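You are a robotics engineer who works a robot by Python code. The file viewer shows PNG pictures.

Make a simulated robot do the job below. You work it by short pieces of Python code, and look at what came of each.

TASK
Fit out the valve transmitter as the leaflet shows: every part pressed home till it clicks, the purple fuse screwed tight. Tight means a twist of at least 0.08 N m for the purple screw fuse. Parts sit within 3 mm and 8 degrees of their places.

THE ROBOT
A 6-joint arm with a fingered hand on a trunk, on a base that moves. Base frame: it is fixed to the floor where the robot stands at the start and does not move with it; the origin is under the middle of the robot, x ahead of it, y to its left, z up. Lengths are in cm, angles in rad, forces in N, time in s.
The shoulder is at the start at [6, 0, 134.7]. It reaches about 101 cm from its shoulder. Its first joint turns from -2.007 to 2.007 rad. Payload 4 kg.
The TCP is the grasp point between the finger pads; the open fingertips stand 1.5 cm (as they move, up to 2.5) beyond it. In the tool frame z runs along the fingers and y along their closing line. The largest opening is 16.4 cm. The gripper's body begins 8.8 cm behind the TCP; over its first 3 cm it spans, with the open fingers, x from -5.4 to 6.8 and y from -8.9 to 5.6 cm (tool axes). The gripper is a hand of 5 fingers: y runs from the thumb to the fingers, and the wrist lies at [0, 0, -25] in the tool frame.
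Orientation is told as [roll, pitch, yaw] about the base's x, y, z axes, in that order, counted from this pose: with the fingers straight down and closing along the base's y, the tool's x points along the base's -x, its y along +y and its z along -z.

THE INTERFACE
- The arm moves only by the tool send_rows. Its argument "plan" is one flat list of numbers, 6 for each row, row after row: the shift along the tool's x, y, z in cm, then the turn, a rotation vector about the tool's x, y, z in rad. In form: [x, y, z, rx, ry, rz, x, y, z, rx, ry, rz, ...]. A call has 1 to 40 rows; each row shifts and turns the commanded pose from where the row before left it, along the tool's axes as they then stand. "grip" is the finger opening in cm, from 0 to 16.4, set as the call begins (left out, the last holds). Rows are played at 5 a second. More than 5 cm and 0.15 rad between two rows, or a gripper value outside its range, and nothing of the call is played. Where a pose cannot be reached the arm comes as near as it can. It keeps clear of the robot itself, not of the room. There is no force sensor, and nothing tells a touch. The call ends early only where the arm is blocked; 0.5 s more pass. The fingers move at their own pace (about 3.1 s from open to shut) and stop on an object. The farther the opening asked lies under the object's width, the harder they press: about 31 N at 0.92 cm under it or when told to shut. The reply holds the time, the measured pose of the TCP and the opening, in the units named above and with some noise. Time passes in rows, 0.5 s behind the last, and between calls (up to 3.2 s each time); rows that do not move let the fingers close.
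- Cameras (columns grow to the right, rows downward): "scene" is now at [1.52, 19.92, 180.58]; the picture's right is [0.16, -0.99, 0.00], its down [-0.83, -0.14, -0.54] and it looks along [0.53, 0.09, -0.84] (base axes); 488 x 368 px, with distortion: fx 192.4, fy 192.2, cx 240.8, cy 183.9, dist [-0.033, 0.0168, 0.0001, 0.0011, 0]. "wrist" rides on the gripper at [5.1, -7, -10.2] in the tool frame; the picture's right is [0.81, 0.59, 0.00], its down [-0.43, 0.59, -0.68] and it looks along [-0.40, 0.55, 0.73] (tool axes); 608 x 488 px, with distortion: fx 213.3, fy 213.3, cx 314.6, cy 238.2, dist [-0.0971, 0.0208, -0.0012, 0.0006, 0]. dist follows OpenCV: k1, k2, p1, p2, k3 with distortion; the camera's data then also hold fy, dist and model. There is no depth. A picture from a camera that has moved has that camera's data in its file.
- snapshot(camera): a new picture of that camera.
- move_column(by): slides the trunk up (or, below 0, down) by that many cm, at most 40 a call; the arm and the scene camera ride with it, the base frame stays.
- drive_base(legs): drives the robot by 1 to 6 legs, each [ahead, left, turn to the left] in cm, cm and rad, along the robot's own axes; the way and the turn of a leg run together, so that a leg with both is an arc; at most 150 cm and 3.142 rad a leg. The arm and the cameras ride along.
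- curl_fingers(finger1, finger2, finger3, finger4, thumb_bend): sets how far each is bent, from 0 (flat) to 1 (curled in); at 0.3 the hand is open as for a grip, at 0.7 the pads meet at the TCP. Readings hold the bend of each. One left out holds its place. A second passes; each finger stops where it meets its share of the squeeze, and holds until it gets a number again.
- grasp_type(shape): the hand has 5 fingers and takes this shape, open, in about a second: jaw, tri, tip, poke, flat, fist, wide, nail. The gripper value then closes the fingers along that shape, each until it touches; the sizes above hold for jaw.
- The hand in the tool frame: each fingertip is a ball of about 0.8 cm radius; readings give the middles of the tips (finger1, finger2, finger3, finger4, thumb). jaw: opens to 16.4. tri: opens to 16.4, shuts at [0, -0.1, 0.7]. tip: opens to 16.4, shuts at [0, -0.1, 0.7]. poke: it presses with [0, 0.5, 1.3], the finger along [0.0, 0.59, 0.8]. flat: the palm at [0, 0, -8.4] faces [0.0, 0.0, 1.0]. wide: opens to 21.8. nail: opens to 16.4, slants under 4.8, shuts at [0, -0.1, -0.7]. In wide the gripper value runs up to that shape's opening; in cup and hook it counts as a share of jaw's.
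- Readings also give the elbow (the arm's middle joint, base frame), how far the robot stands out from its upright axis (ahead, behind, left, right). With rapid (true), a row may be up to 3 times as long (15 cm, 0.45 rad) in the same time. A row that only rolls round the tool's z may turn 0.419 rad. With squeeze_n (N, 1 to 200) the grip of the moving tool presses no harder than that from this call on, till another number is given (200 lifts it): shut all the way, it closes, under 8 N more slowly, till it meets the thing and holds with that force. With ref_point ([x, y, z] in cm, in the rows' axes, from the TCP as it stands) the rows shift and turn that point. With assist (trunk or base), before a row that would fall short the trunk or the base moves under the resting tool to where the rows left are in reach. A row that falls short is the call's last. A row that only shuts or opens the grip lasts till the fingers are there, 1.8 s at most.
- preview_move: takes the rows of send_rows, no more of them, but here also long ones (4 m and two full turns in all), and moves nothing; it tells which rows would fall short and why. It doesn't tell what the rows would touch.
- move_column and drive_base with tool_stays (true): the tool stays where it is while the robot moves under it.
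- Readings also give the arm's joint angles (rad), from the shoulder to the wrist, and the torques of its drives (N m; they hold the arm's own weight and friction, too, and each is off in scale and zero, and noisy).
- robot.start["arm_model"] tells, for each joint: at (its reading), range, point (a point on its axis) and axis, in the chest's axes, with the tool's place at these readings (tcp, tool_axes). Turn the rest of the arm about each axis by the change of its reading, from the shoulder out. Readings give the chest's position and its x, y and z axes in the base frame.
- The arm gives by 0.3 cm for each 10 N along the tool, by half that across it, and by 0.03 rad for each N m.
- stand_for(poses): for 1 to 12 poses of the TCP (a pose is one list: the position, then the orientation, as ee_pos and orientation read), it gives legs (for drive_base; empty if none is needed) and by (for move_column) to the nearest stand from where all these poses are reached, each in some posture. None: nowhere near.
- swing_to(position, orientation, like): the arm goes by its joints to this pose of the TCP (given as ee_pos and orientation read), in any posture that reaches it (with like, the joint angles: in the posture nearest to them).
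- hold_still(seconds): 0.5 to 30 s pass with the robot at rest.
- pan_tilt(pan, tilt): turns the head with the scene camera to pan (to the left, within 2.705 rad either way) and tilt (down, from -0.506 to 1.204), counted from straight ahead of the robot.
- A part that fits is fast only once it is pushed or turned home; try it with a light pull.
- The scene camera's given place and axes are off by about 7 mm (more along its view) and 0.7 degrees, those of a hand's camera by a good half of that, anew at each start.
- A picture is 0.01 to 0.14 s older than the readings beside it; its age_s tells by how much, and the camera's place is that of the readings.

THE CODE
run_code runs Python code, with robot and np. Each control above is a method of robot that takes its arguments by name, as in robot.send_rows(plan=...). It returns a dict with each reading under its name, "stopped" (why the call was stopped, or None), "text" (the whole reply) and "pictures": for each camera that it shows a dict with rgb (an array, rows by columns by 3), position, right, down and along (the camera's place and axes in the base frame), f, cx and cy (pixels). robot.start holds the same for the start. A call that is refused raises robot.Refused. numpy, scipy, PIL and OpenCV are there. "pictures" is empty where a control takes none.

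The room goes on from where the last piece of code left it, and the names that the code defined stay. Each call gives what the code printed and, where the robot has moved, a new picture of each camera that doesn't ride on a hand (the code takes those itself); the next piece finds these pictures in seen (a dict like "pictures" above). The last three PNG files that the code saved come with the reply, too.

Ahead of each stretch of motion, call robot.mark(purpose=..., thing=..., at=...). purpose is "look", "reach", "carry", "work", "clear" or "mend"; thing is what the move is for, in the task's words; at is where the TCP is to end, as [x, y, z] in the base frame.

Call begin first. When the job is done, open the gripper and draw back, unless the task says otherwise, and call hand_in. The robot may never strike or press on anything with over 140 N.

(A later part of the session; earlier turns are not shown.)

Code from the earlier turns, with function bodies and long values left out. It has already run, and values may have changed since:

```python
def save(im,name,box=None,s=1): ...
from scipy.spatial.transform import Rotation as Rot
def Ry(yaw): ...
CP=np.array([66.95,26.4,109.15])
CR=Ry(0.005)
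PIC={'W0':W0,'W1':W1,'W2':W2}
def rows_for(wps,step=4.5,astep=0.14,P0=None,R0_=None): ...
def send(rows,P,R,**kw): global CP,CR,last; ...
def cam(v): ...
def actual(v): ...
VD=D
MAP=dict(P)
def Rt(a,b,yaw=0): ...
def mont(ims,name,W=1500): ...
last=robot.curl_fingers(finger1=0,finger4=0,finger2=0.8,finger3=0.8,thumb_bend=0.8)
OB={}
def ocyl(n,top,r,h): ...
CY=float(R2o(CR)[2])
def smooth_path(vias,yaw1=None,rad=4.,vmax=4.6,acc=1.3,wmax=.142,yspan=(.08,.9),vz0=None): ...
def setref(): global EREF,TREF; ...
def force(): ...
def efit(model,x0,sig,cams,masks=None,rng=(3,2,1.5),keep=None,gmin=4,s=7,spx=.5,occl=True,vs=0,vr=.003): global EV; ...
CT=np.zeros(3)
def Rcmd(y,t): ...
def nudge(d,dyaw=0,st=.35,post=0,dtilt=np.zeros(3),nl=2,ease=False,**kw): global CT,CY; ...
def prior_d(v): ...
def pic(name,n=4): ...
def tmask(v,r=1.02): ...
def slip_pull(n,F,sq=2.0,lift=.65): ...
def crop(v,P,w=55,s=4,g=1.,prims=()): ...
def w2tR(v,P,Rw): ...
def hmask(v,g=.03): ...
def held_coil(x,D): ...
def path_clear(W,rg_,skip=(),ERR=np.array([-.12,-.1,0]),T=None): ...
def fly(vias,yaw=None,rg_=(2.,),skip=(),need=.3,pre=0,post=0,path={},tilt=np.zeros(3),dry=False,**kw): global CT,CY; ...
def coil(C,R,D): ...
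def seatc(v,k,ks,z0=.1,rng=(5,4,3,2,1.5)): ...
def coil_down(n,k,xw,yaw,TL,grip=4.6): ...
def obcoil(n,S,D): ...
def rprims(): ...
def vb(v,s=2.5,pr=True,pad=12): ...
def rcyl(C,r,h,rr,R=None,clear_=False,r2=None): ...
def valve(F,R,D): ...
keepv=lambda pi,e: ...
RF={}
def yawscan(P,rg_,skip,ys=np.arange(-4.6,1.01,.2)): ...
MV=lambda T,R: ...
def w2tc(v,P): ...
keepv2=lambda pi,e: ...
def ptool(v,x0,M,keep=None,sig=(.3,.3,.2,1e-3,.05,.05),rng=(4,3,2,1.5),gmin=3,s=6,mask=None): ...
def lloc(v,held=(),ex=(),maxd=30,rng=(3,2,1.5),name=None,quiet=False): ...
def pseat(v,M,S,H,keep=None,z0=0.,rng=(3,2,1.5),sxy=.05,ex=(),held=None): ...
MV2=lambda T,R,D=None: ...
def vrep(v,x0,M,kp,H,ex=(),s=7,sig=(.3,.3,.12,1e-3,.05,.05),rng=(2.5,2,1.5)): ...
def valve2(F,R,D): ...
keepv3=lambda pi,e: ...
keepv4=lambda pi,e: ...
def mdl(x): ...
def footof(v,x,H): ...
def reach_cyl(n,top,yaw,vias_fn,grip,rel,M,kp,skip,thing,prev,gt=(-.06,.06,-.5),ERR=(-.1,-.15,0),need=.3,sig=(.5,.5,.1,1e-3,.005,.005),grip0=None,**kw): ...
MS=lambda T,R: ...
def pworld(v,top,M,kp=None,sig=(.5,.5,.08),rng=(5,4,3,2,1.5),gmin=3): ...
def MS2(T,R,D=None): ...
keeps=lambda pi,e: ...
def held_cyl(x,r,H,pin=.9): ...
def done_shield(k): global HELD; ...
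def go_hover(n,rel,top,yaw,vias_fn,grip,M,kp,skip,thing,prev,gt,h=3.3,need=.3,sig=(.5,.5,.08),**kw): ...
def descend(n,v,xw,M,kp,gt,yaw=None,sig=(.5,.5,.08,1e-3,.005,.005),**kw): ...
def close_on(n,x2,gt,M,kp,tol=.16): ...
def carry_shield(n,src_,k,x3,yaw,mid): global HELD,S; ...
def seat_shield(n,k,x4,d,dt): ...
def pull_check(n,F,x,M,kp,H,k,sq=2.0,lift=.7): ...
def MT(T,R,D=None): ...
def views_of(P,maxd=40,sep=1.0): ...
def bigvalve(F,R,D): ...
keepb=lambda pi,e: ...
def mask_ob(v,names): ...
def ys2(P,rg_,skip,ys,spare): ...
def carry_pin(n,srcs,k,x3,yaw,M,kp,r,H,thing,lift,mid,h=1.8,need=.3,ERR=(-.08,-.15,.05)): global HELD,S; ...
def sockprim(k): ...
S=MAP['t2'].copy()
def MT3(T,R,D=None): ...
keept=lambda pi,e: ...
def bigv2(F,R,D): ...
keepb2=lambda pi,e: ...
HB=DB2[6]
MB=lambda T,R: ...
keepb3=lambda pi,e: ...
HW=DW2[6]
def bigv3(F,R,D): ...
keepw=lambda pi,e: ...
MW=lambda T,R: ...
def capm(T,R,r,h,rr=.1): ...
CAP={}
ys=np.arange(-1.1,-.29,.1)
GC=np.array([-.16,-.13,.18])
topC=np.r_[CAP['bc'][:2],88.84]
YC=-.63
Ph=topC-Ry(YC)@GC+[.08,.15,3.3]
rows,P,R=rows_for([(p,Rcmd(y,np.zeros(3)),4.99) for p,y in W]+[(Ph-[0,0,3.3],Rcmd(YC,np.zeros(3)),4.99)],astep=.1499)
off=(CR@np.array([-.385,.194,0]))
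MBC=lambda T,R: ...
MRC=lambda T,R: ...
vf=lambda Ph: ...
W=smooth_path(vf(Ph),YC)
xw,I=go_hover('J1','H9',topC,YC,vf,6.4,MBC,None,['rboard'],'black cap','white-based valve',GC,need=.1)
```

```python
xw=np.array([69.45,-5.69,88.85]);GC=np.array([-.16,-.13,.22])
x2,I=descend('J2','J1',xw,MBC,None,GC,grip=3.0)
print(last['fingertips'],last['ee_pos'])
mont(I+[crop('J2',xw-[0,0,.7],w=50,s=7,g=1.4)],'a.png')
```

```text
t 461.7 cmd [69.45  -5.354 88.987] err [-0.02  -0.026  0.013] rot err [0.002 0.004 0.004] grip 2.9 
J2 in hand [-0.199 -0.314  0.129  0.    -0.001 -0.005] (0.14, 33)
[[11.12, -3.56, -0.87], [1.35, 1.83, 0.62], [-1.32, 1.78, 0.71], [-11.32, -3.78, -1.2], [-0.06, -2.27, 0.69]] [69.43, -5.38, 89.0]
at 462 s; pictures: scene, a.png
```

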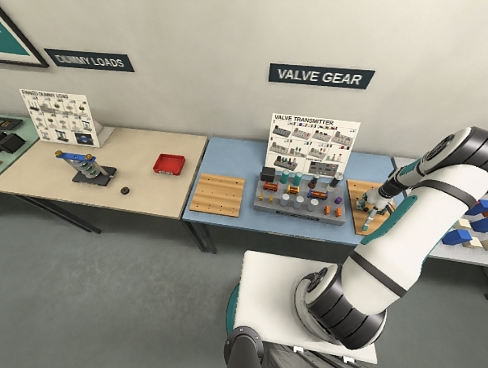

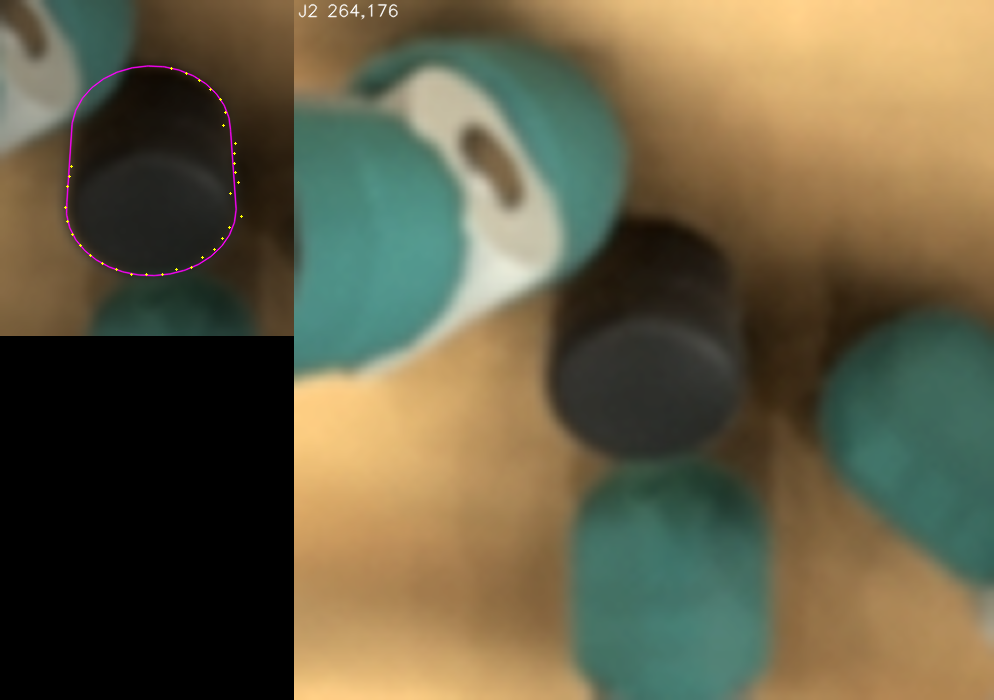

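```python
x3,I=close_on('J3',x2,GC,MBC,None,tol=.25)
mont(I+[crop('J3',xw-[0,0,.7],w=40,s=8,g=2)],'a.png')
```

```text
t 462.6 cmd [69.45  -5.354 88.987] err [-0.11  -0.076  0.133] rot err [0.    0.002 0.004] grip 1.45 
[[11.12, -3.56, -0.87], [1.16, 1.73, 0.74], [-0.93, 1.45, 0.68], [-11.13, -3.64, -0.86], [0.03, -1.52, 0.74]]
J3 in hand [-0.086 -0.056  0.113  0.    -0.009  0.   ] (0.17, 28)
at 463 s; pictures: scene, a.png
```

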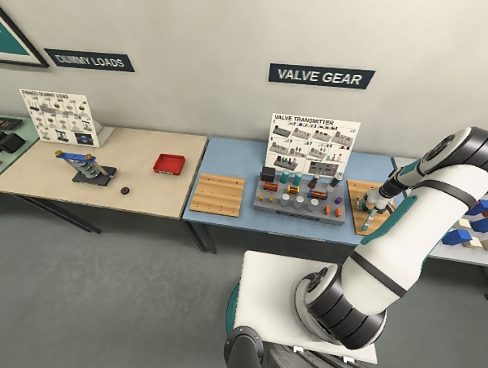

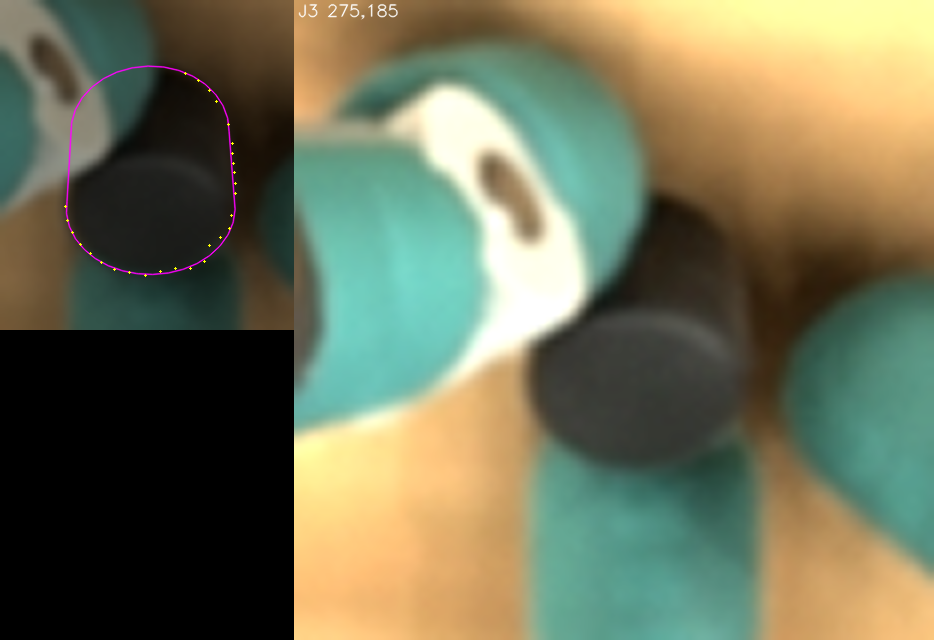

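```python
pic('J3b');r=PIC['J3b']['r'];print({k:r[k] for k in r if k not in('pictures','text')})
mont([crop(v,xw-[0,0,.7],w=50,s=7,g=2) for v in('J3','J3b')],'a.png')
```

```text
{'stopped': None, 'clock': 462.6, 'ee_pos': [69.34, -5.43, 89.12], 'orientation': [-0.001, 0.002, -0.626], 'grip_width': 1.45, 'shape': 'tri', 'bend': [0.0, 0.64, 0.65, 0.0, 0.67], 'fingertips': [[11.12, -3.56, -0.87], [1.16, 1.73, 0.74], [-0.93, 1.45, 0.68], [-11.13, -3.64, -0.86], [0.03, -1.52, 0.74]], 'joint angles': [0.627, 0.901, 0.0, 1.651, -0.002, 0.59, -1.562], 'joint torques': [0.34, -20.49, -0.43, -4.57, -0.17, 0.15, 0.28], 'elbow': [48.63, 9.58, 145.88], "joints allow a turn about the tool's z of": [4.538, -1.396], 'trunk travel left (down, up)': [-79.5, 19.5], 'robot x, y, heading': [17.99, 27.04, 0.004], 'stands out': [59.4, 35.1, 31.4, 43.6], 'chest position': [18.02, 26.98, 126.7], 'chest axes': [[1.0, 0.0063, -0.0013], [-0.0063, 1.0, 0.0003], [0.0013, -0.0003, 1.0]], 'head pan, tilt': [0.166, 0.998]}
at 463 s; pictures: a.png
```

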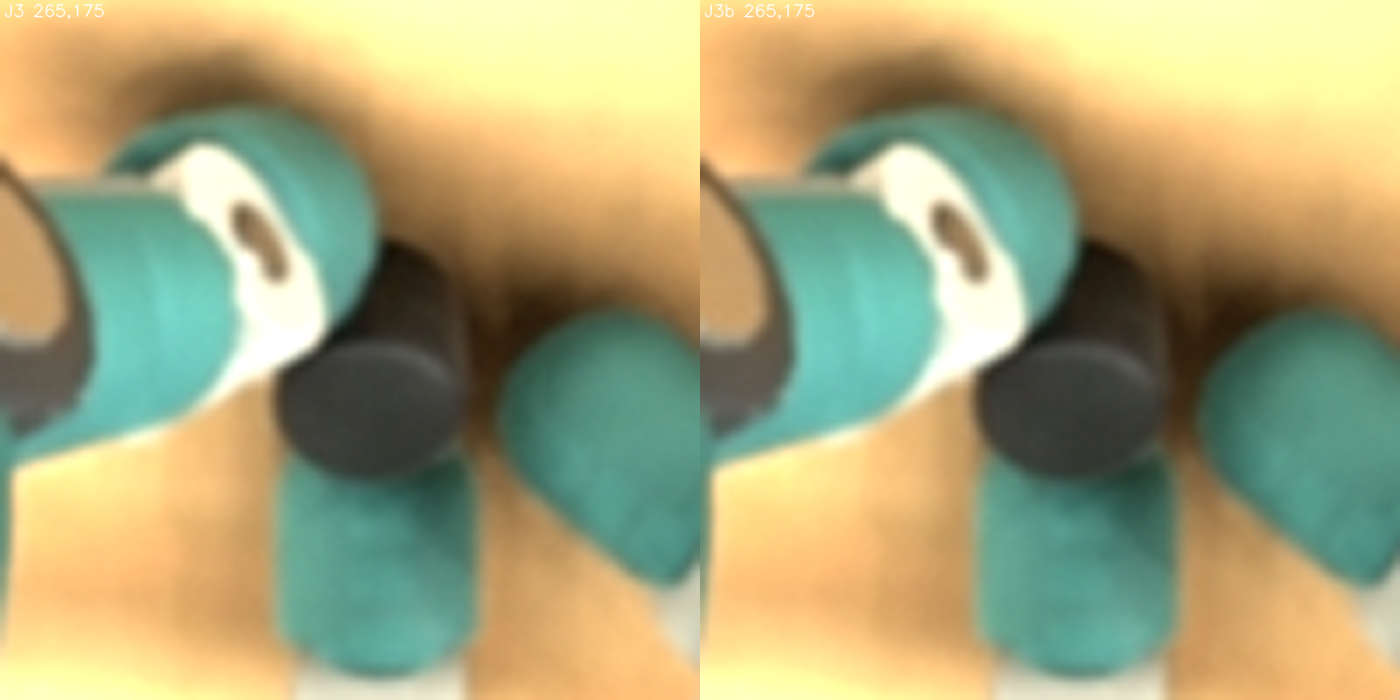

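```python
print(PIC['J2']['r']['joint torques'],PIC['J3']['r']['joint torques'])
robot.mark(purpose='carry',thing='black cap',at=[float(a) for a in MAP['brown']+[0,0,HB+1.7]])
r=nudge([0,0,.6],st=.2,post=1);print(r['fingertips'],r['joint torques']);pic('J4')
x4,I=ptool('J4',x3,MBC,None,sig=(.3,.3,.15,1e-3,.08,.08),s=7)
mont(I+[crop('J4',xw-[0,0,.2],w=50,s=7,g=2)],'a.png')
```

```text
[-0.1, -20.88, 0.25, -6.12, -0.04, -0.02, 0.18] [0.34, -20.49, -0.43, -4.57, -0.17, 0.15, 0.28]
t 463.9 cmd [69.45  -5.354 89.587] err [-0.09  -0.116 -0.027] rot err [0.002 0.004 0.004] grip 1.68 
[[10.02, -3.22, -0.04], [0.91, 1.21, 0.39], [-0.91, 1.18, 0.56], [-9.72, -3.15, 0.25], [0.03, -1.24, 0.51]] [-0.36, -22.76, 0.21, -5.51, 0.06, -0.06, 0.27]
J4 in hand [-0.112  0.151  0.054  0.    -0.018  0.003] (0.09, 26)
at 464 s; pictures: scene, a.png
```

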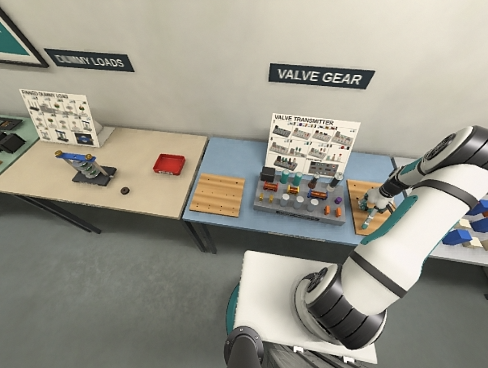

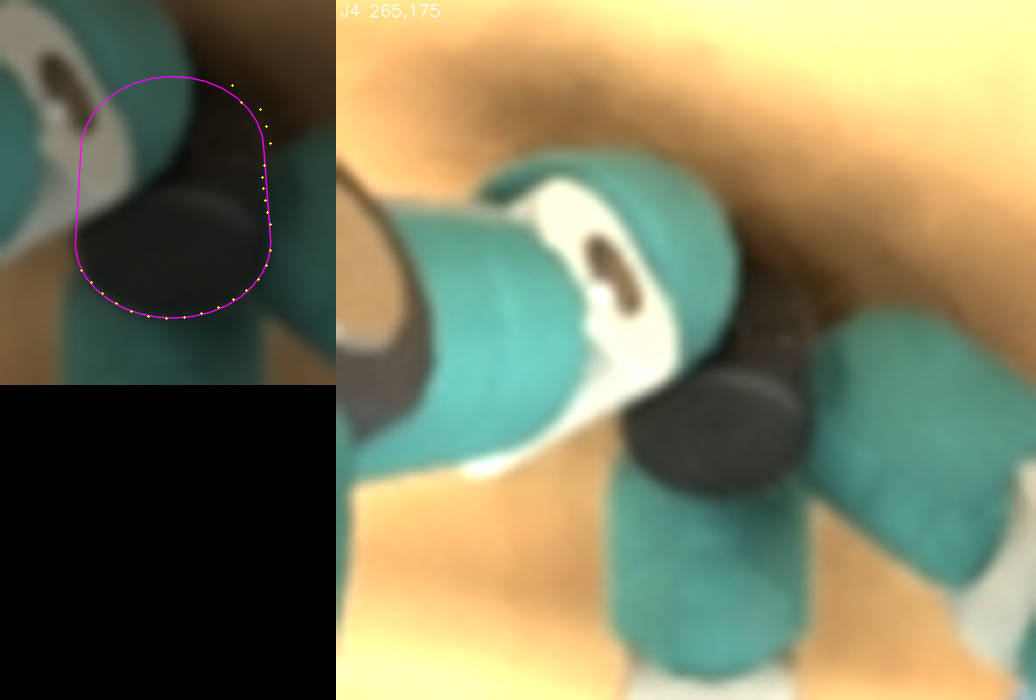

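```python
PB=MAP['brown']+[0,0,HB]
for v in('E8b','E9'): VD[v]=prior_d(v)
V=['E8b','E9','H4','H9','J1']
keepb4=lambda pi,e: keepb3(pi,e) and pi!=3
for v in('E9','H9'): lloc(v,ex=['sbrown'] if v=='E9' else ['swhite'],maxd=34)
xf,e,I=efit3(lambda x:MB(x[:3],Rot.from_rotvec([x[3],x[4],0]).as_matrix()),np.r_[PB,0,0],[.2,.2,.15,.01,.01],[cam(v) for v in V[1:4]],masks=[hmask(v) for v in V[1:4]],rng=(3,2,1.5),keep=keepb4,vs=.06,vr=.002,s=5,gmin=2)
print(xf,xf[:3]-PB,e);mont(I,'a.png')
OB0=dict(OB);OB.pop('bc');HELD=held_cyl(x4,.7,1.5,pin=0)
tgt=PB+[0,0,.83+2.3+1.55]-Ry(YC)@np.r_[x4[:2],0]+[.08,.15,0];print(tgt)
for vias in [[CP+[0,0,9],[70,1,106.3],[73.5,14,107.5],tgt+[0,-.5,1.5],tgt],[CP+[0,0,12],[70.5,3,107.3],tgt+[-.8,-2,1.8],tgt]]:
    W=smooth_path(vias,YC);print(len(W),[path_clear([w],(1.6,),['rboard'])[:2] for w in W])
OB.update(OB0)
```

```text
lloc E9 [ 0.001  0.001  0.     0.058  0.056 -0.03 ] (0.27, 637)
lloc H9 [ 0.    -0.    -0.    -0.019  0.053  0.126] (0.47, 358)
[ 76.641  21.14  100.861   0.001   0.006] [-0.08   0.021  0.197] (0.28, 338)
[ 76.622  21.213 105.344]
13 [(5.63, 'chassis'), (6.67, 'chassis'), (8.57, 'chassis'), (9.61, 'p_wv'), (8.04, 'p_wv'), (6.55, 'p_wv'), (3.51, 'p_wv'), (1.7, 'p_wvp'), (2.3, 'held-p_wv'), (2.66, 'p_wv'), (2.82, 'p_wv'), (2.65, 'held-p_bvp'), (2.12, 'held-p_bvp')]
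13 [(5.64, 'chassis'), (6.7, 'chassis'), (8.7, 'chassis'), (10.46, 'p_wv'), (8.7, 'p_wv'), (7.03, 'p_wv'), (4.21, 'p_wv'), (1.75, 'p_wvp'), (2.04, 'p_wv'), (2.63, 'p_wv'), (2.53, 'p_wv'), (2.49, 'held-p_bvp'), (2.12, 'held-p_bvp')]
at 464 s; pictures: a.png
```

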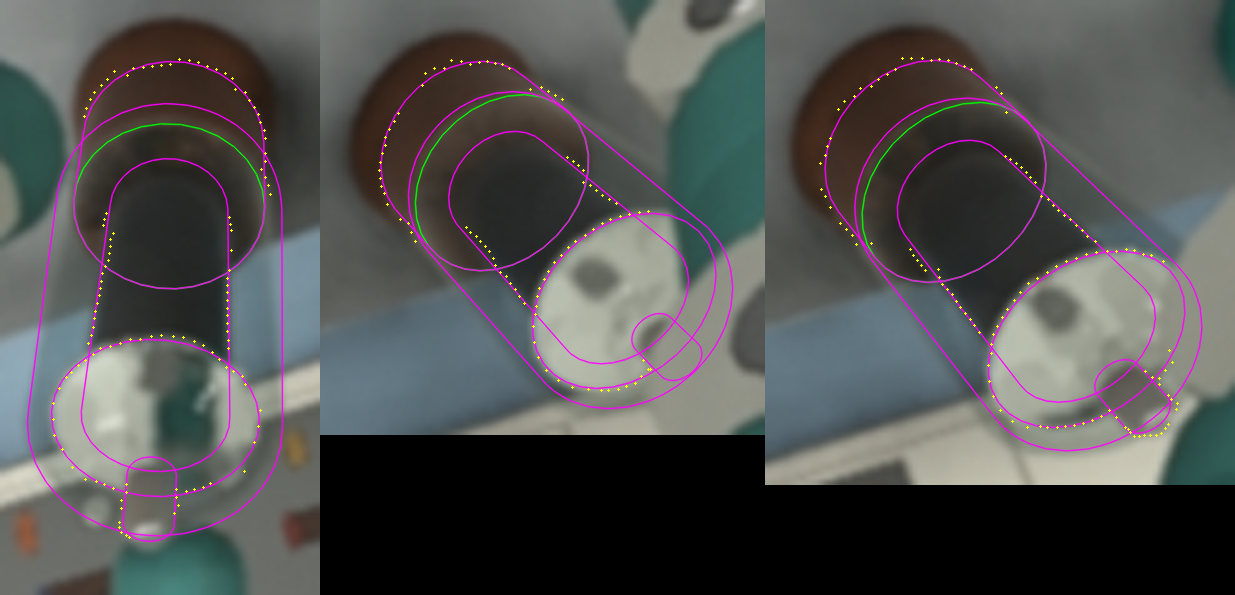

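```python
PB=xf[:3].copy();OB.pop('bc');ocyl('p_bv',PB,1.6,HB+1.1);ocyl('p_bvp',PB+[0,0,.95],.35,1)
tgt=PB+[0,0,.9+2.2+1.55]-Ry(YC)@np.r_[x4[:2],0]+[.08,.12,0];print(tgt)
robot.mark(purpose='carry',thing='black cap',at=[float(a) for a in tgt])
fly([CP+[0,0,12],[70.3,3,107.6],tgt+[-.8,-2,1.9],tgt],YC,rg_=(1.6,),skip=['rboard'],need=1.)
pic('J5');setref();print(last['fingertips'])
save(PIC['J5']['rgb'],'b.png',s=1.6);mont([crop('J5',PB+[0,0,1],w=55,s=8,g=1.5)],'a.png')
```

```text
[ 76.542  21.204 105.511]
rows 13 clearance (2.06, 'p_wvp', 7)
t 467.0 cmd [ 76.542  21.204 105.511] err [-0.112 -0.214 -0.051] rot err [-0.     0.005  0.004] grip 1.74 
[[10.02, -3.22, -0.04], [0.85, 1.21, 0.45], [-0.88, 1.15, 0.59], [-9.97, -3.26, 0.13], [0.03, -1.24, 0.51]]
at 467 s; pictures: scene, b.png, a.png
```

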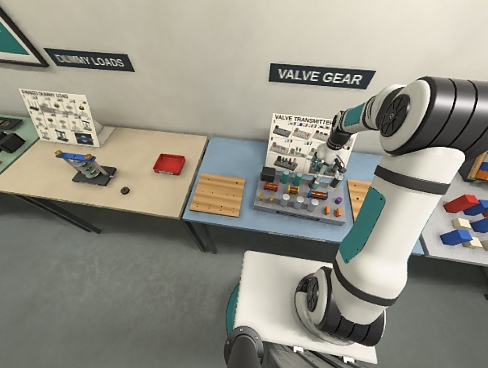

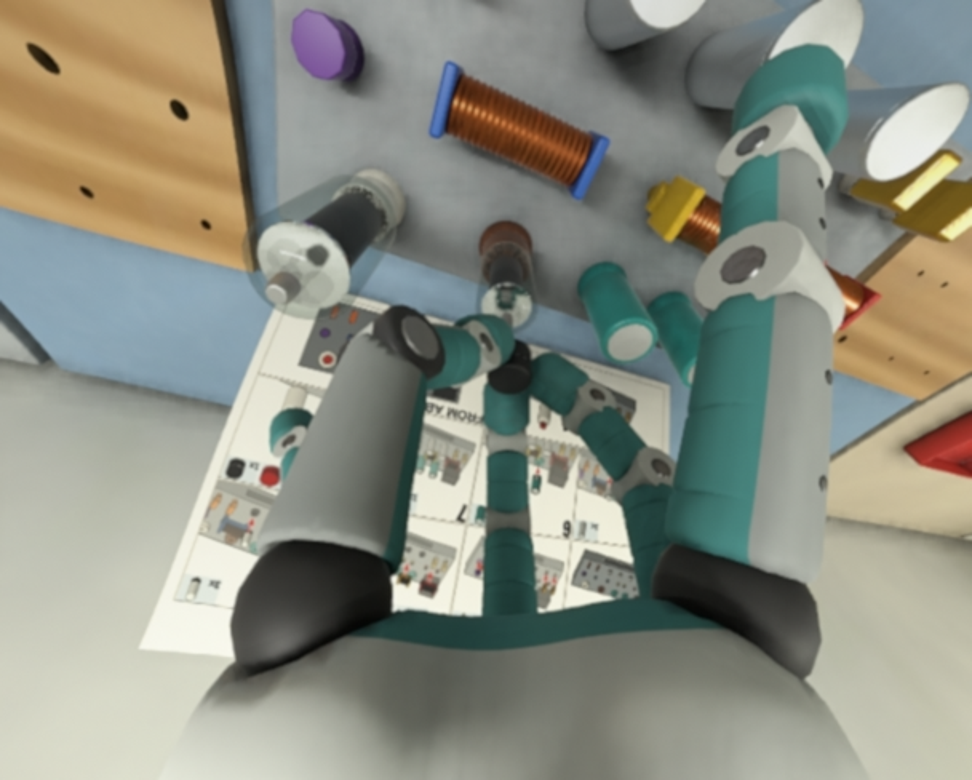

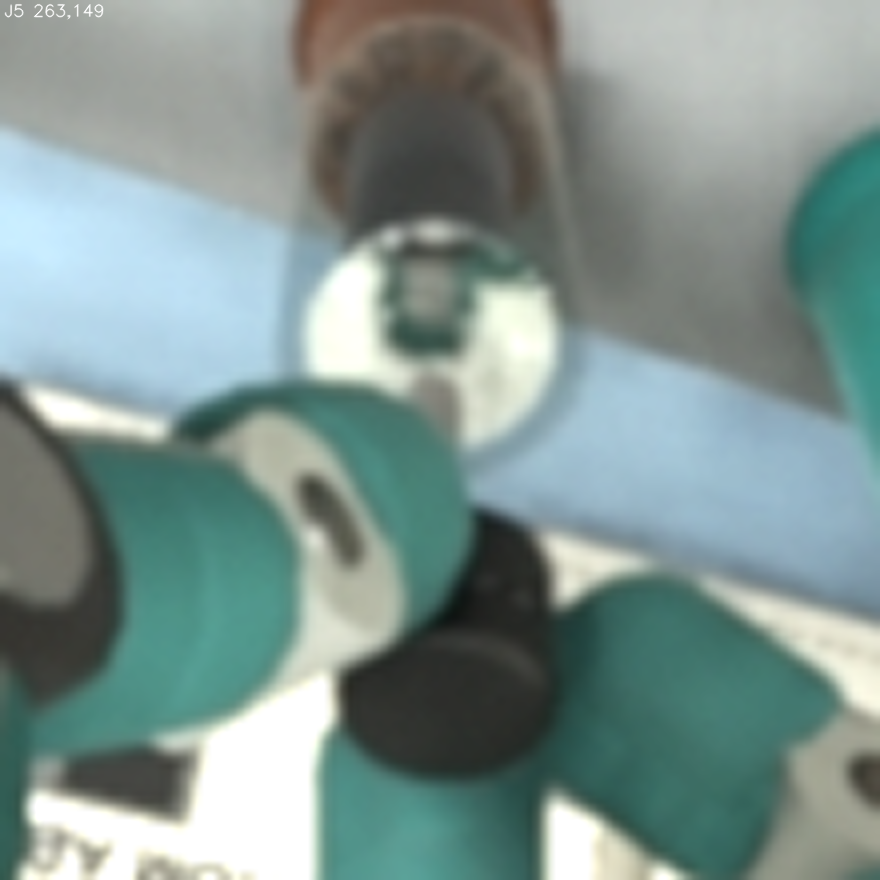

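```python
x5,I=ptool('J5',x4,MBC,None,sig=(.3,.3,.1,1e-3,.15,.15),s=12,rng=(2.5,2,1.5),mask=tmask('J5',1.0))
I3=lloc('J5',MBC(x5[:3],Rt(x5[4],x5[5])),maxd=34,name='c.png')
xv,e,I2=efit3(lambda x:MB(x[:3],Rot.from_rotvec([x[3],x[4],0]).as_matrix()),np.r_[PB,0,0],[.2,.2,.1,.005,.005],[cam('J5')],masks=[hmask('J5')*tmask('J5',1.05)],rng=(3,2,1.5),keep=keepb4,s=8,gmin=2)
print(xv,xv[:3]-PB,e);mont(I+I2,'a.png')
```

```text
J5 in hand [-0.173  0.143  0.022  0.     0.004  0.035] (0.18, 27)
lloc J5 [-0.003 -0.002 -0.003 -0.096  0.209 -0.094] (0.33, 438)
[ 76.509  21.118 100.868   0.001   0.001] [-0.132 -0.022  0.007] (0.26, 60)
at 467 s; pictures: c.png, a.png
```

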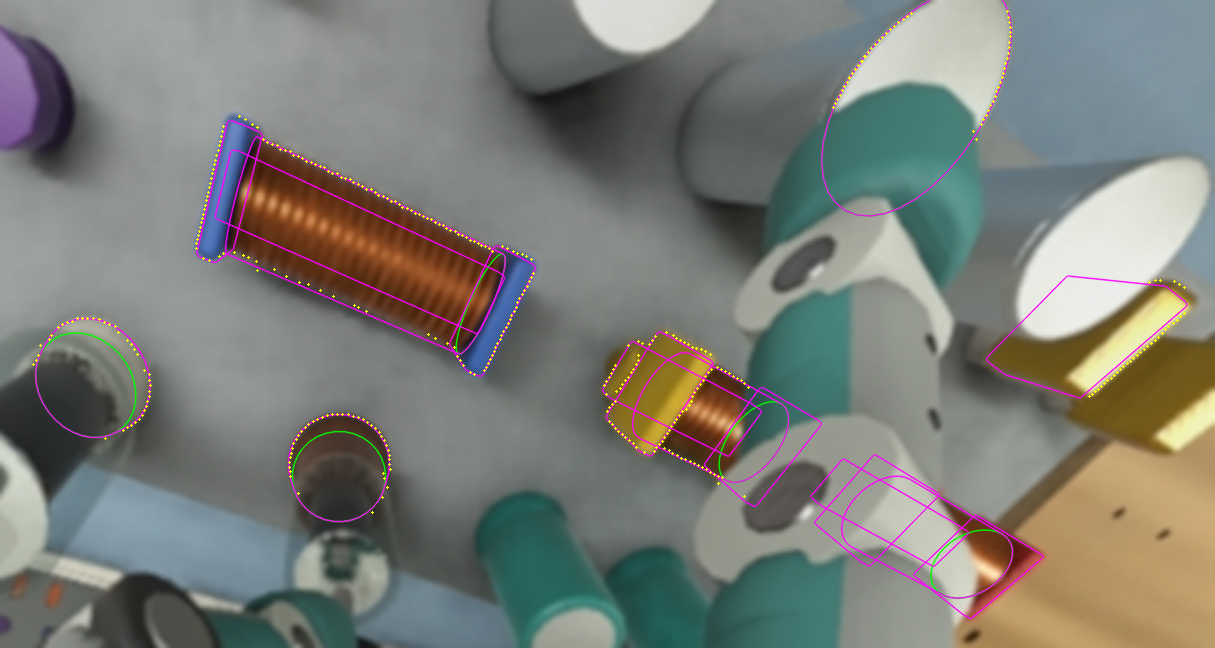

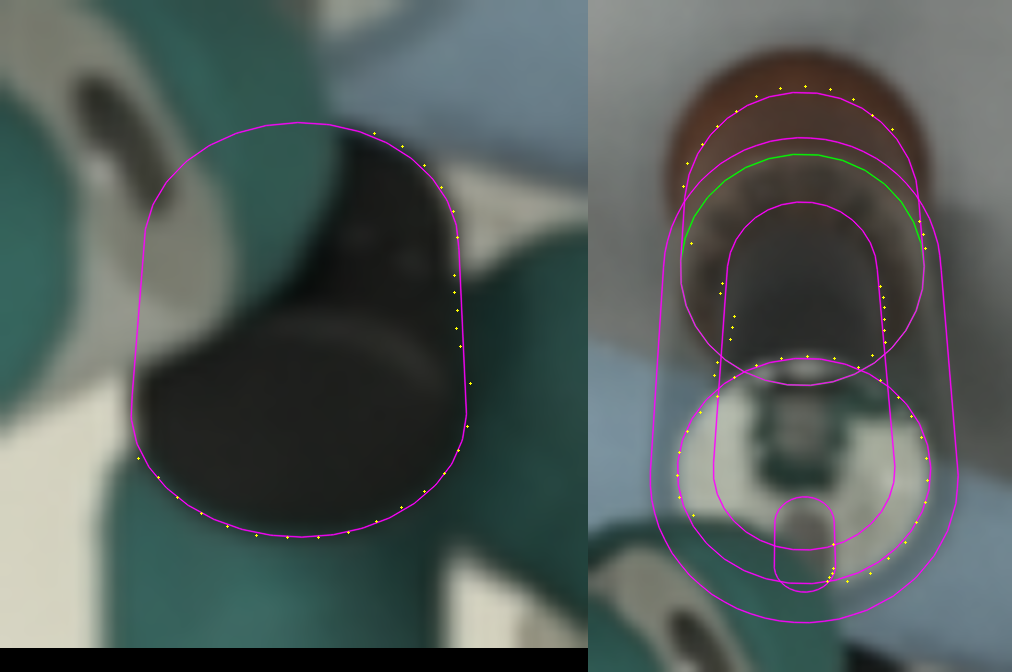

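```python
def pinfit(V,M,kp,P0,vlast,uselloc,sz=.15,show=None):
    sv={v:VD[v].copy() for v in V}
    if not uselloc:
        for v in V: VD[v]=prior_d(v)
    xv,e,I=efit3(lambda x:M(x[:3],Rot.from_rotvec([x[3],x[4],0]).as_matrix()),np.r_[P0,0,0],[.3,.3,sz,.006,.006],[cam(v) for v in V],masks=[hmask(v)*tmask(v,1.05) for v in V],rng=(3,2,1.5),keep=kp,vs=.06,vr=.002,s=5,gmin=2)
    i=V.index(vlast);VD[vlast]=VD[vlast]+EV[i];p,R=actual(vlast)
    up=Rot.from_rotvec([xv[3],xv[4],0]).as_matrix()[:,2];rel=xv[:3]+up*.9-p
    print(V,'lloc' if uselloc else 'kin',xv,e,'pin top rel. hand (world axes)',rel)
    for v in V: VD[v]=sv[v]
    if show: mont(I,show)
    return rel
for V in (['E9','J5'],['E9','H4','H9','J5'],['J5']):
    for u_ in (0,1): pinfit(V,MB,keepb4,PB,'J5',u_)
p,R=actual('J5');up=R@Rt(x5[4],x5[5])[:,2];print('cap foot rel. hand',R@x5[:3]-up*1.5,'up',up)
```

```text
['E9', 'J5'] kin [ 76.607  21.058 100.867   0.004   0.003] (0.29, 179) pin top rel. hand (world axes) [ 0.149 -0.073 -3.739]
['E9', 'J5'] lloc [ 76.592  21.164 100.863   0.003   0.003] (0.29, 177) pin top rel. hand (world axes) [ 0.17  -0.098 -3.672]
['E9', 'H4', 'H9', 'J5'] kin [ 76.583  21.035 100.882   0.001   0.003] (0.29, 402) pin top rel. hand (world axes) [ 0.134 -0.075 -3.717]
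['E9', 'H4', 'H9', 'J5'] lloc [ 76.592  21.133 100.913   0.001   0.005] (0.3, 397) pin top rel. hand (world axes) [ 0.163 -0.106 -3.625]
['J5'] kin [ 76.58   20.993 100.902   0.002   0.002] (0.32, 60) pin top rel. hand (world axes) [ 0.125 -0.088 -3.694]
['J5'] lloc [ 76.508  21.114 100.887   0.001   0.002] (0.26, 58) pin top rel. hand (world axes) [ 0.113 -0.116 -3.629]
cap foot rel. hand [ 0.175  0.036 -1.522] up [ 0.033 -0.014  0.999]
at 467 s; pictures: none, as the robot has not moved
```

```python
VD['J5']=prior_d('J5');pk5,R5=actual('J5');eo=pk5-CP;print(eo)
PIN=pk5+[.15,-.09,-3.68]      # pin top in the kinematic frame
dt=np.cross(up,[0,0,1.])*.5;ft=Rot.from_rotvec(dt).as_matrix()@(R5@x5[:3]-up*1.5)
en=np.array([.5*eo[0]+.02,-.05+.15*eo[1],0.]);tg=PIN-ft-en+[0,0,.15];print(tg-CP)
robot.mark(purpose='work',thing='black cap',at=[float(a) for a in PIN-ft-[0,0,.9]])
nudge(tg-CP,st=.6,dtilt=dt,ease=True,nl=3);force();pic('J6')
x6,I=ptool('J6',x5,MBC,None,sig=(.2,.2,.03,1e-3,.05,.05),s=10,rng=(2,1.5),mask=tmask('J6',1.0))
p,R=actual('J6');up=R@Rt(x6[4],x6[5])[:,2];ft=R@x6[:3]-up*1.5;print('foot rel hand',ft,'foot - pin (kin)',p+ft-PIN)
for V in (['E9','J5','J6'],['J6']):
    print('foot - pin',ft-pinfit(V,MB,keepb4,PB,'J6',0,show='c.png'))
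mont(I+[crop('J6',PB+[0,0,1],w=45,s=8,g=1.5)],'a.png')
```

```text
[-0.089 -0.13  -0.009]
[-0.114 -0.176 -2.02 ]
t 469.2 cmd [ 76.428  21.028 103.491] err [-0.028 -0.028 -0.091] rot err [0.002 0.005 0.003] grip 1.74 
  force on hand [-0.  -0.2  0.8] lag [ 0.084  0.186 -0.04 ] tq [-0.35, -19.28, 0.12, -7.18, 0.06, -0.07, 0.25]
J6 in hand [-0.131  0.088  0.022  0.     0.011  0.036] (0.15, 27)
foot rel hand [ 0.119  0.003 -1.52 ] foot - pin (kin) [-0.155 -0.073  0.158]
['E9', 'J5', 'J6'] kin [ 76.609  21.047 100.89    0.004   0.005] (0.3, 251) pin top rel. hand (world axes) [ 0.291  0.116 -1.692]
foot - pin [-0.172 -0.113  0.172]
['J6'] kin [ 76.689  21.059 100.943   0.001   0.004] (0.44, 70) pin top rel. hand (world axes) [ 0.362  0.147 -1.645]
foot - pin [-0.243 -0.144  0.125]
at 469 s; pictures: scene, c.png, a.png
```

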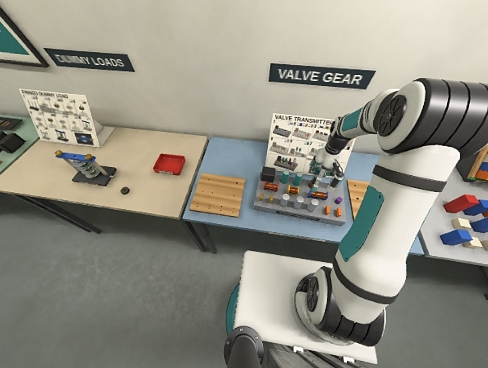

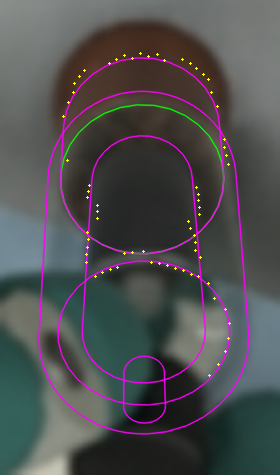

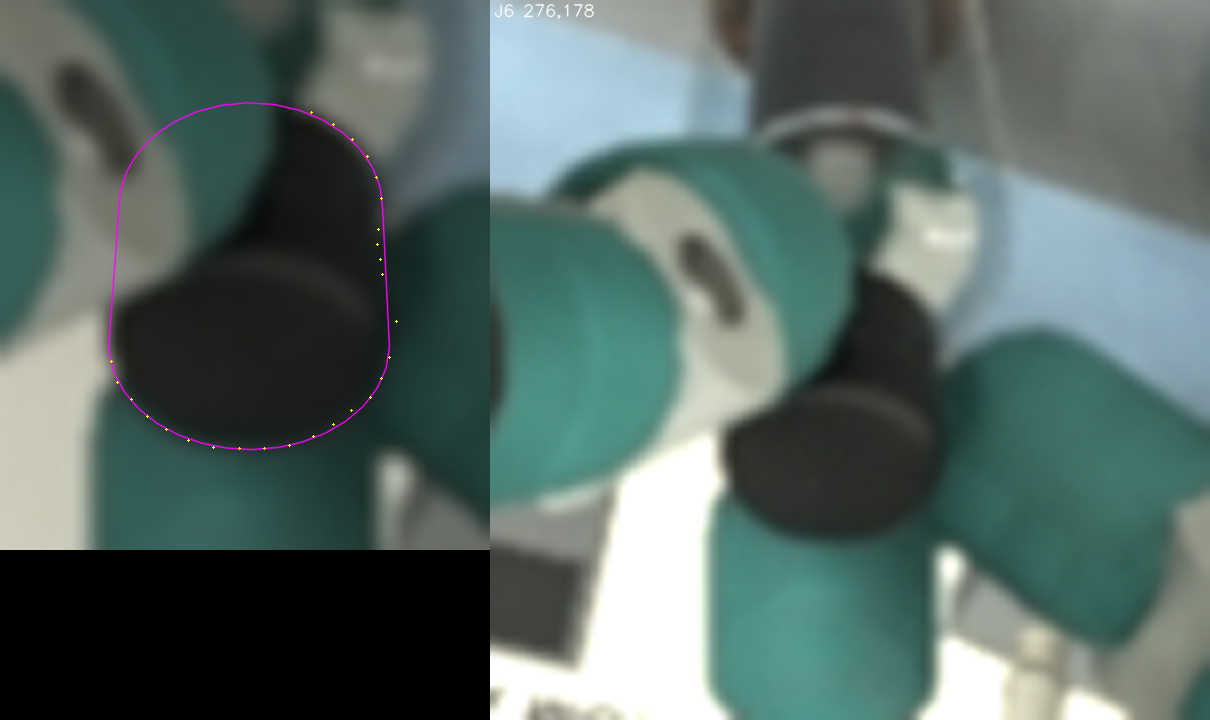

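```python
setref()
W=[(CP+[.14,.13,-z],Rcmd(CY,CT),4.99) for z in (.02,.2,.42,.58)]
rows,P,R=rows_for(W,astep=.1499);r=send(rows,P,R);F=force();pic('J7');print(r['fingertips'])
def caprep(v,x0,M,MV,kpv,P0,V0,sz=.06):
    x_,I=ptool(v,x0,M,None,sig=(.2,.2,sz,1e-3,.08,.08),s=10,rng=(2,1.5),mask=tmask(v,1.0))
    p,R=actual(v);up=R@Rt(x_[4],x_[5])[:,2];ft=R@x_[:3]-up*1.5;print('up',up,'foot - pin (kin)',p+ft-PIN)
    print('foot - pin (vis)',ft-pinfit(V0+[v],MV,kpv,P0,v,0));return x_,I
x7,I=caprep('J7',x6,MBC,MB,keepb4,PB,['E9','J5'])
mont(I+[crop(v,PB+[0,0,1],w=35,s=8,g=1.5) for v in('J6','J7')],'a.png')
```

```text
t 470.5 cmd [ 76.568  21.158 102.911] err [-0.118  0.022 -0.101] rot err [0.002 0.005 0.003] grip 1.75 
  force on hand [1.6 1.5 0.9] lag [-0.09  0.05 -0.01] tq [-0.08, -19.19, -0.19, -5.79, -0.28, 0.23, 0.19]
[[10.02, -3.22, -0.04], [0.77, 1.11, 0.33], [-0.88, 1.0, 0.51], [-9.97, -3.26, 0.13], [-0.05, -1.29, 0.46]]
J7 in hand [-0.14   0.088  0.013  0.     0.017  0.035] (0.22, 28)
up [ 0.027 -0.     1.   ] foot - pin (kin) [-0.018  0.092 -0.44 ]
['E9', 'J5', 'J7'] kin [ 76.604  21.062 100.896   0.004   0.006] (0.28, 254) pin top rel. hand (world axes) [ 0.151 -0.025 -1.079]
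foot - pin (vis) [-0.026  0.014 -0.432]
at 471 s; pictures: scene, a.png
```

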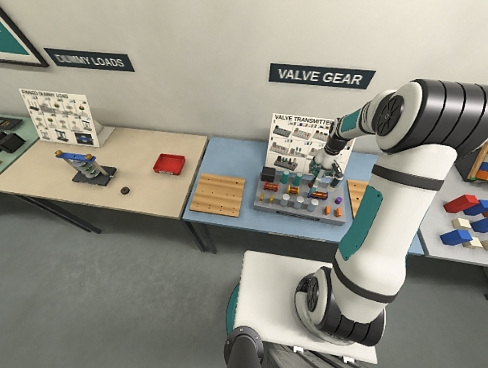

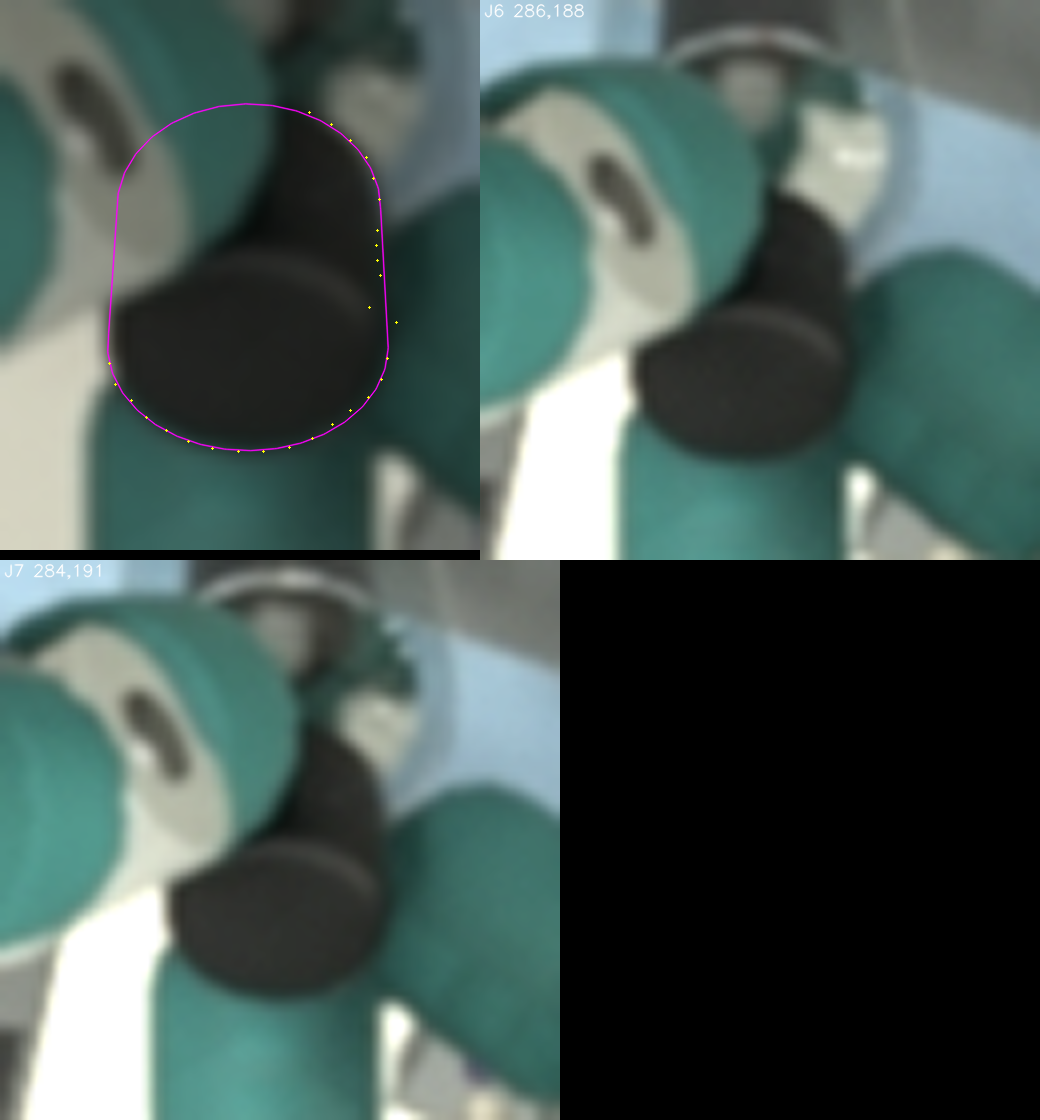

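```python
nudge([0,-.03,-1.4],st=.3,ease=True,post=1);F=force();pic('J8');print(last['fingertips'])
x8,I=caprep('J8',x7,MBC,MB,keepb4,PB,['E9','J5'],sz=.15)
mont(I+[crop(v,PB+[0,0,1],w=35,s=7,g=1.5) for v in('J7','J8')],'a.png')
```

```text
t 472.4 cmd [ 76.568  21.128 101.511] err [ 0.072 -0.028  0.699] rot err [-0.002  0.002  0.004] grip 1.93 
  force on hand [ 0.3  0.5 16.2] lag [0.1  0.   0.79] tq [-0.03, -10.99, -0.42, -1.89, -0.02, 0.02, 0.25]
[[10.02, -3.22, -0.04], [0.9, 1.13, 0.48], [-0.91, 1.13, 0.41], [-9.97, -3.26, 0.13], [-0.05, -1.29, 0.46]]
J8 in hand [-0.183  0.145 -0.075  0.     0.011  0.04 ] (0.17, 26)
up [ 0.025 -0.006  1.   ] foot - pin (kin) [ 0.207  0.137 -1.032]
['E9', 'J5', 'J8'] kin [ 76.622  21.049 100.9     0.005   0.006] (0.29, 247) pin top rel. hand (world axes) [ 0.039 -0.069 -0.376]
foot - pin (vis) [ 0.155  0.09  -1.045]
at 472 s; pictures: scene, a.png
```

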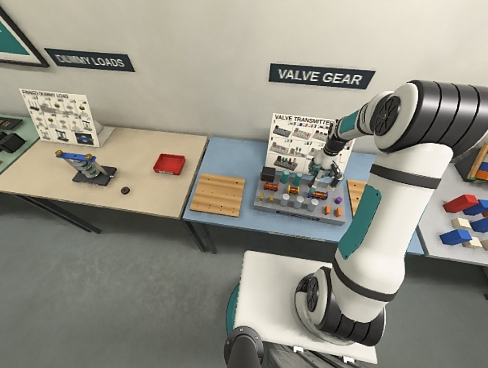

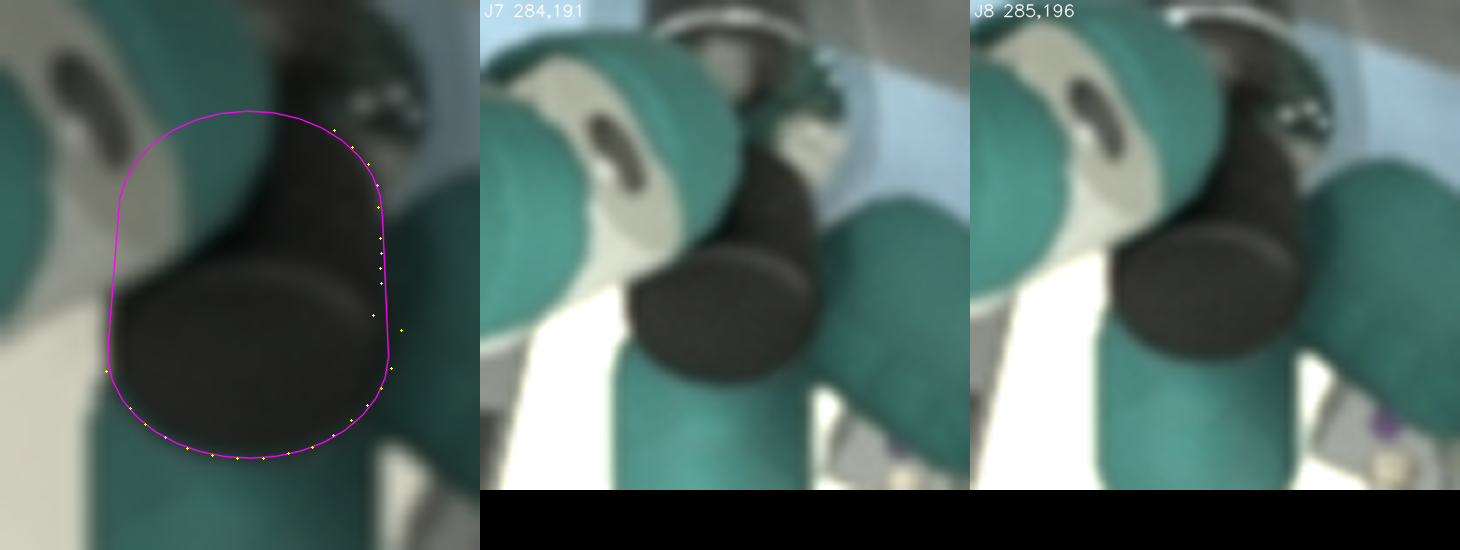

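```python
nudge([0,0,-.36],st=.2,post=1);F=force();pic('J9');print(last['fingertips'])
x9,I=caprep('J9',x8,MBC,MB,keepb4,PB,['E9','J5'],sz=.15)
mont(I+[crop(v,PB+[0,0,1],w=35,s=7,g=1.5) for v in('J8','J9')],'a.png')
```

```text
t 473.2 cmd [ 76.568  21.128 101.151] err [ 0.032 -0.048  1.009] rot err [-0.004 -0.002  0.002] grip 2.03 
  force on hand [-1.4  0.1 21.4] lag [ 0.06 -0.02  1.1 ] tq [-0.67, -8.89, -0.46, -0.98, 0.05, -0.38, 0.23]
[[10.02, -3.22, -0.04], [0.9, 1.22, 0.32], [-0.89, 0.99, 0.47], [-9.97, -3.26, 0.13], [0.08, -1.3, 0.4]]
J9 in hand [-0.195  0.183 -0.145  0.     0.006  0.048] (0.18, 24)
up [ 0.025 -0.014  1.   ] foot - pin (kin) [ 0.263  0.186 -1.023]
['E9', 'J5', 'J9'] kin [ 76.627  21.051 100.889   0.005   0.006] (0.28, 251) pin top rel. hand (world axes) [ 0.018 -0.075 -0.332]
foot - pin (vis) [ 0.207  0.13  -1.018]
at 473 s; pictures: scene, a.png
```

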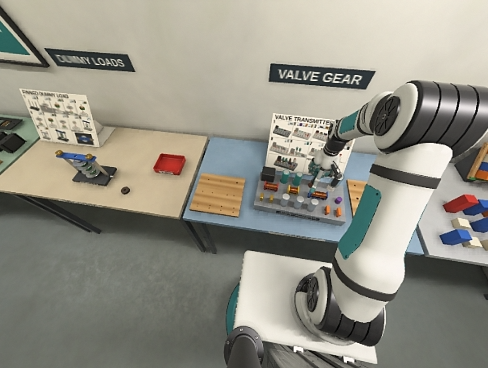

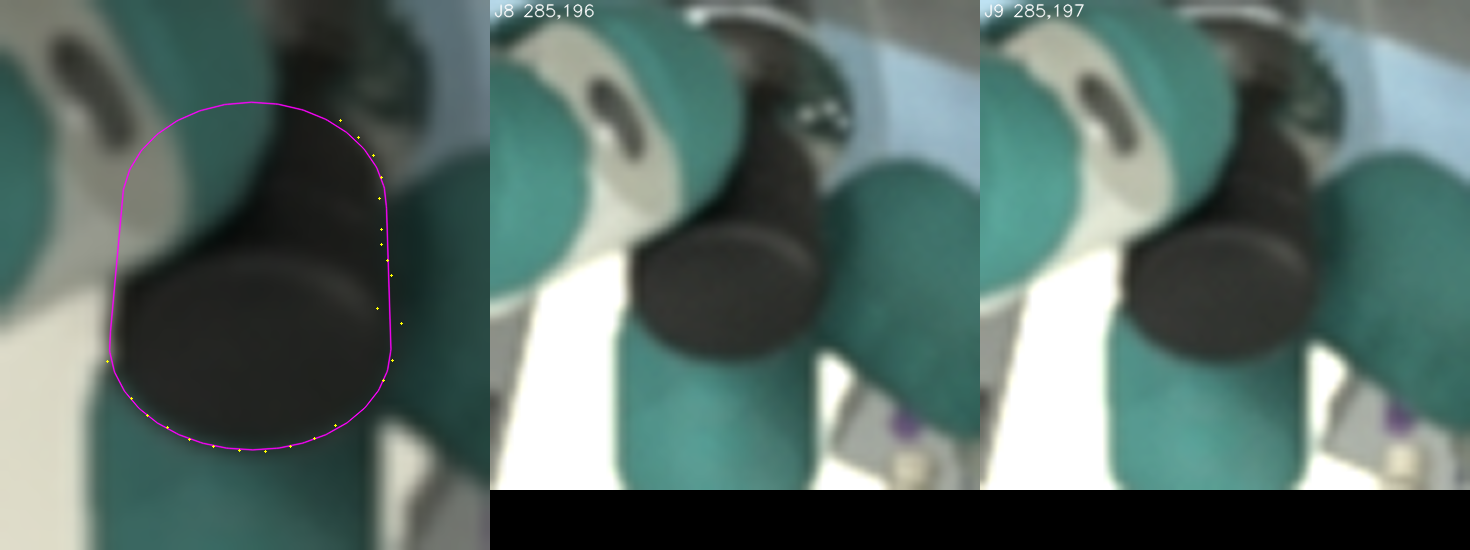

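```python
F[2]=24.
slip_pull('J10',F,sq=2.0,lift=.6)
xa,I1=caprep('J10a',x9,MBC,MB,keepb4,PB,['E9','J5'],sz=.2)
xb,I2=caprep('J10b',xa+[0,0,.25,0,0,0],MBC,MB,keepb4,PB,['E9','J5'],sz=.25)
mont(I1+I2+[crop(v,PB+[0,0,1],w=35,s=7,g=1.5) for v in('J9','J10a','J10b')],'a.png')
```

```text
t 474.7 cmd [ 76.568  21.128 101.911] err [0.052 0.012 0.139] rot err [-0.002  0.006  0.004] grip 1.84 
  force on hand [0.8 0.3 4. ] lag [0.08 0.04 0.23] tq [-0.55, -17.47, -0.49, -5.23, -0.05, 0.1, 0.25]
t 475.8 cmd [ 76.568  21.128 102.511] err [-0.108 -0.108 -0.051] rot err [-0.     0.008  0.005] grip 1.68 
  force on hand [ 0.9  0.1 -3.1] lag [-0.08 -0.08  0.04] tq [-0.39, -20.24, -0.2, -7.94, 0.01, 0.17, 0.19]
[[10.87, -3.49, -0.61], [1.16, 1.27, 0.59], [-1.03, 1.41, 0.72], [-10.73, -3.49, -0.55], [0.04, -1.51, 0.58]]
J10a in hand [-0.161  0.198 -0.258  0.    -0.006  0.053] (0.22, 30)
up [ 0.028 -0.028  0.999] foot - pin (kin) [ 0.202  0.179 -0.997]
['E9', 'J5', 'J10a'] kin [ 76.617  21.045 100.892   0.004   0.006] (0.3, 255) pin top rel. hand (world axes) [ 0.035 -0.034 -0.248]
foot - pin (vis) [ 0.166  0.144 -0.991]
J10b in hand [-0.146  0.17   0.007  0.    -0.002  0.031] (0.18, 30)
up [ 0.015 -0.012  1.   ] foot - pin (kin) [ 0.101  0.09  -0.844]
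['E9', 'J5', 'J10b'] kin [ 76.636  21.039 100.87    0.005   0.005] (0.31, 260) pin top rel. hand (world axes) [ 0.164  0.003 -0.694]
foot - pin (vis) [ 0.031  0.068 -0.811]
at 476 s; pictures: scene, a.png
```

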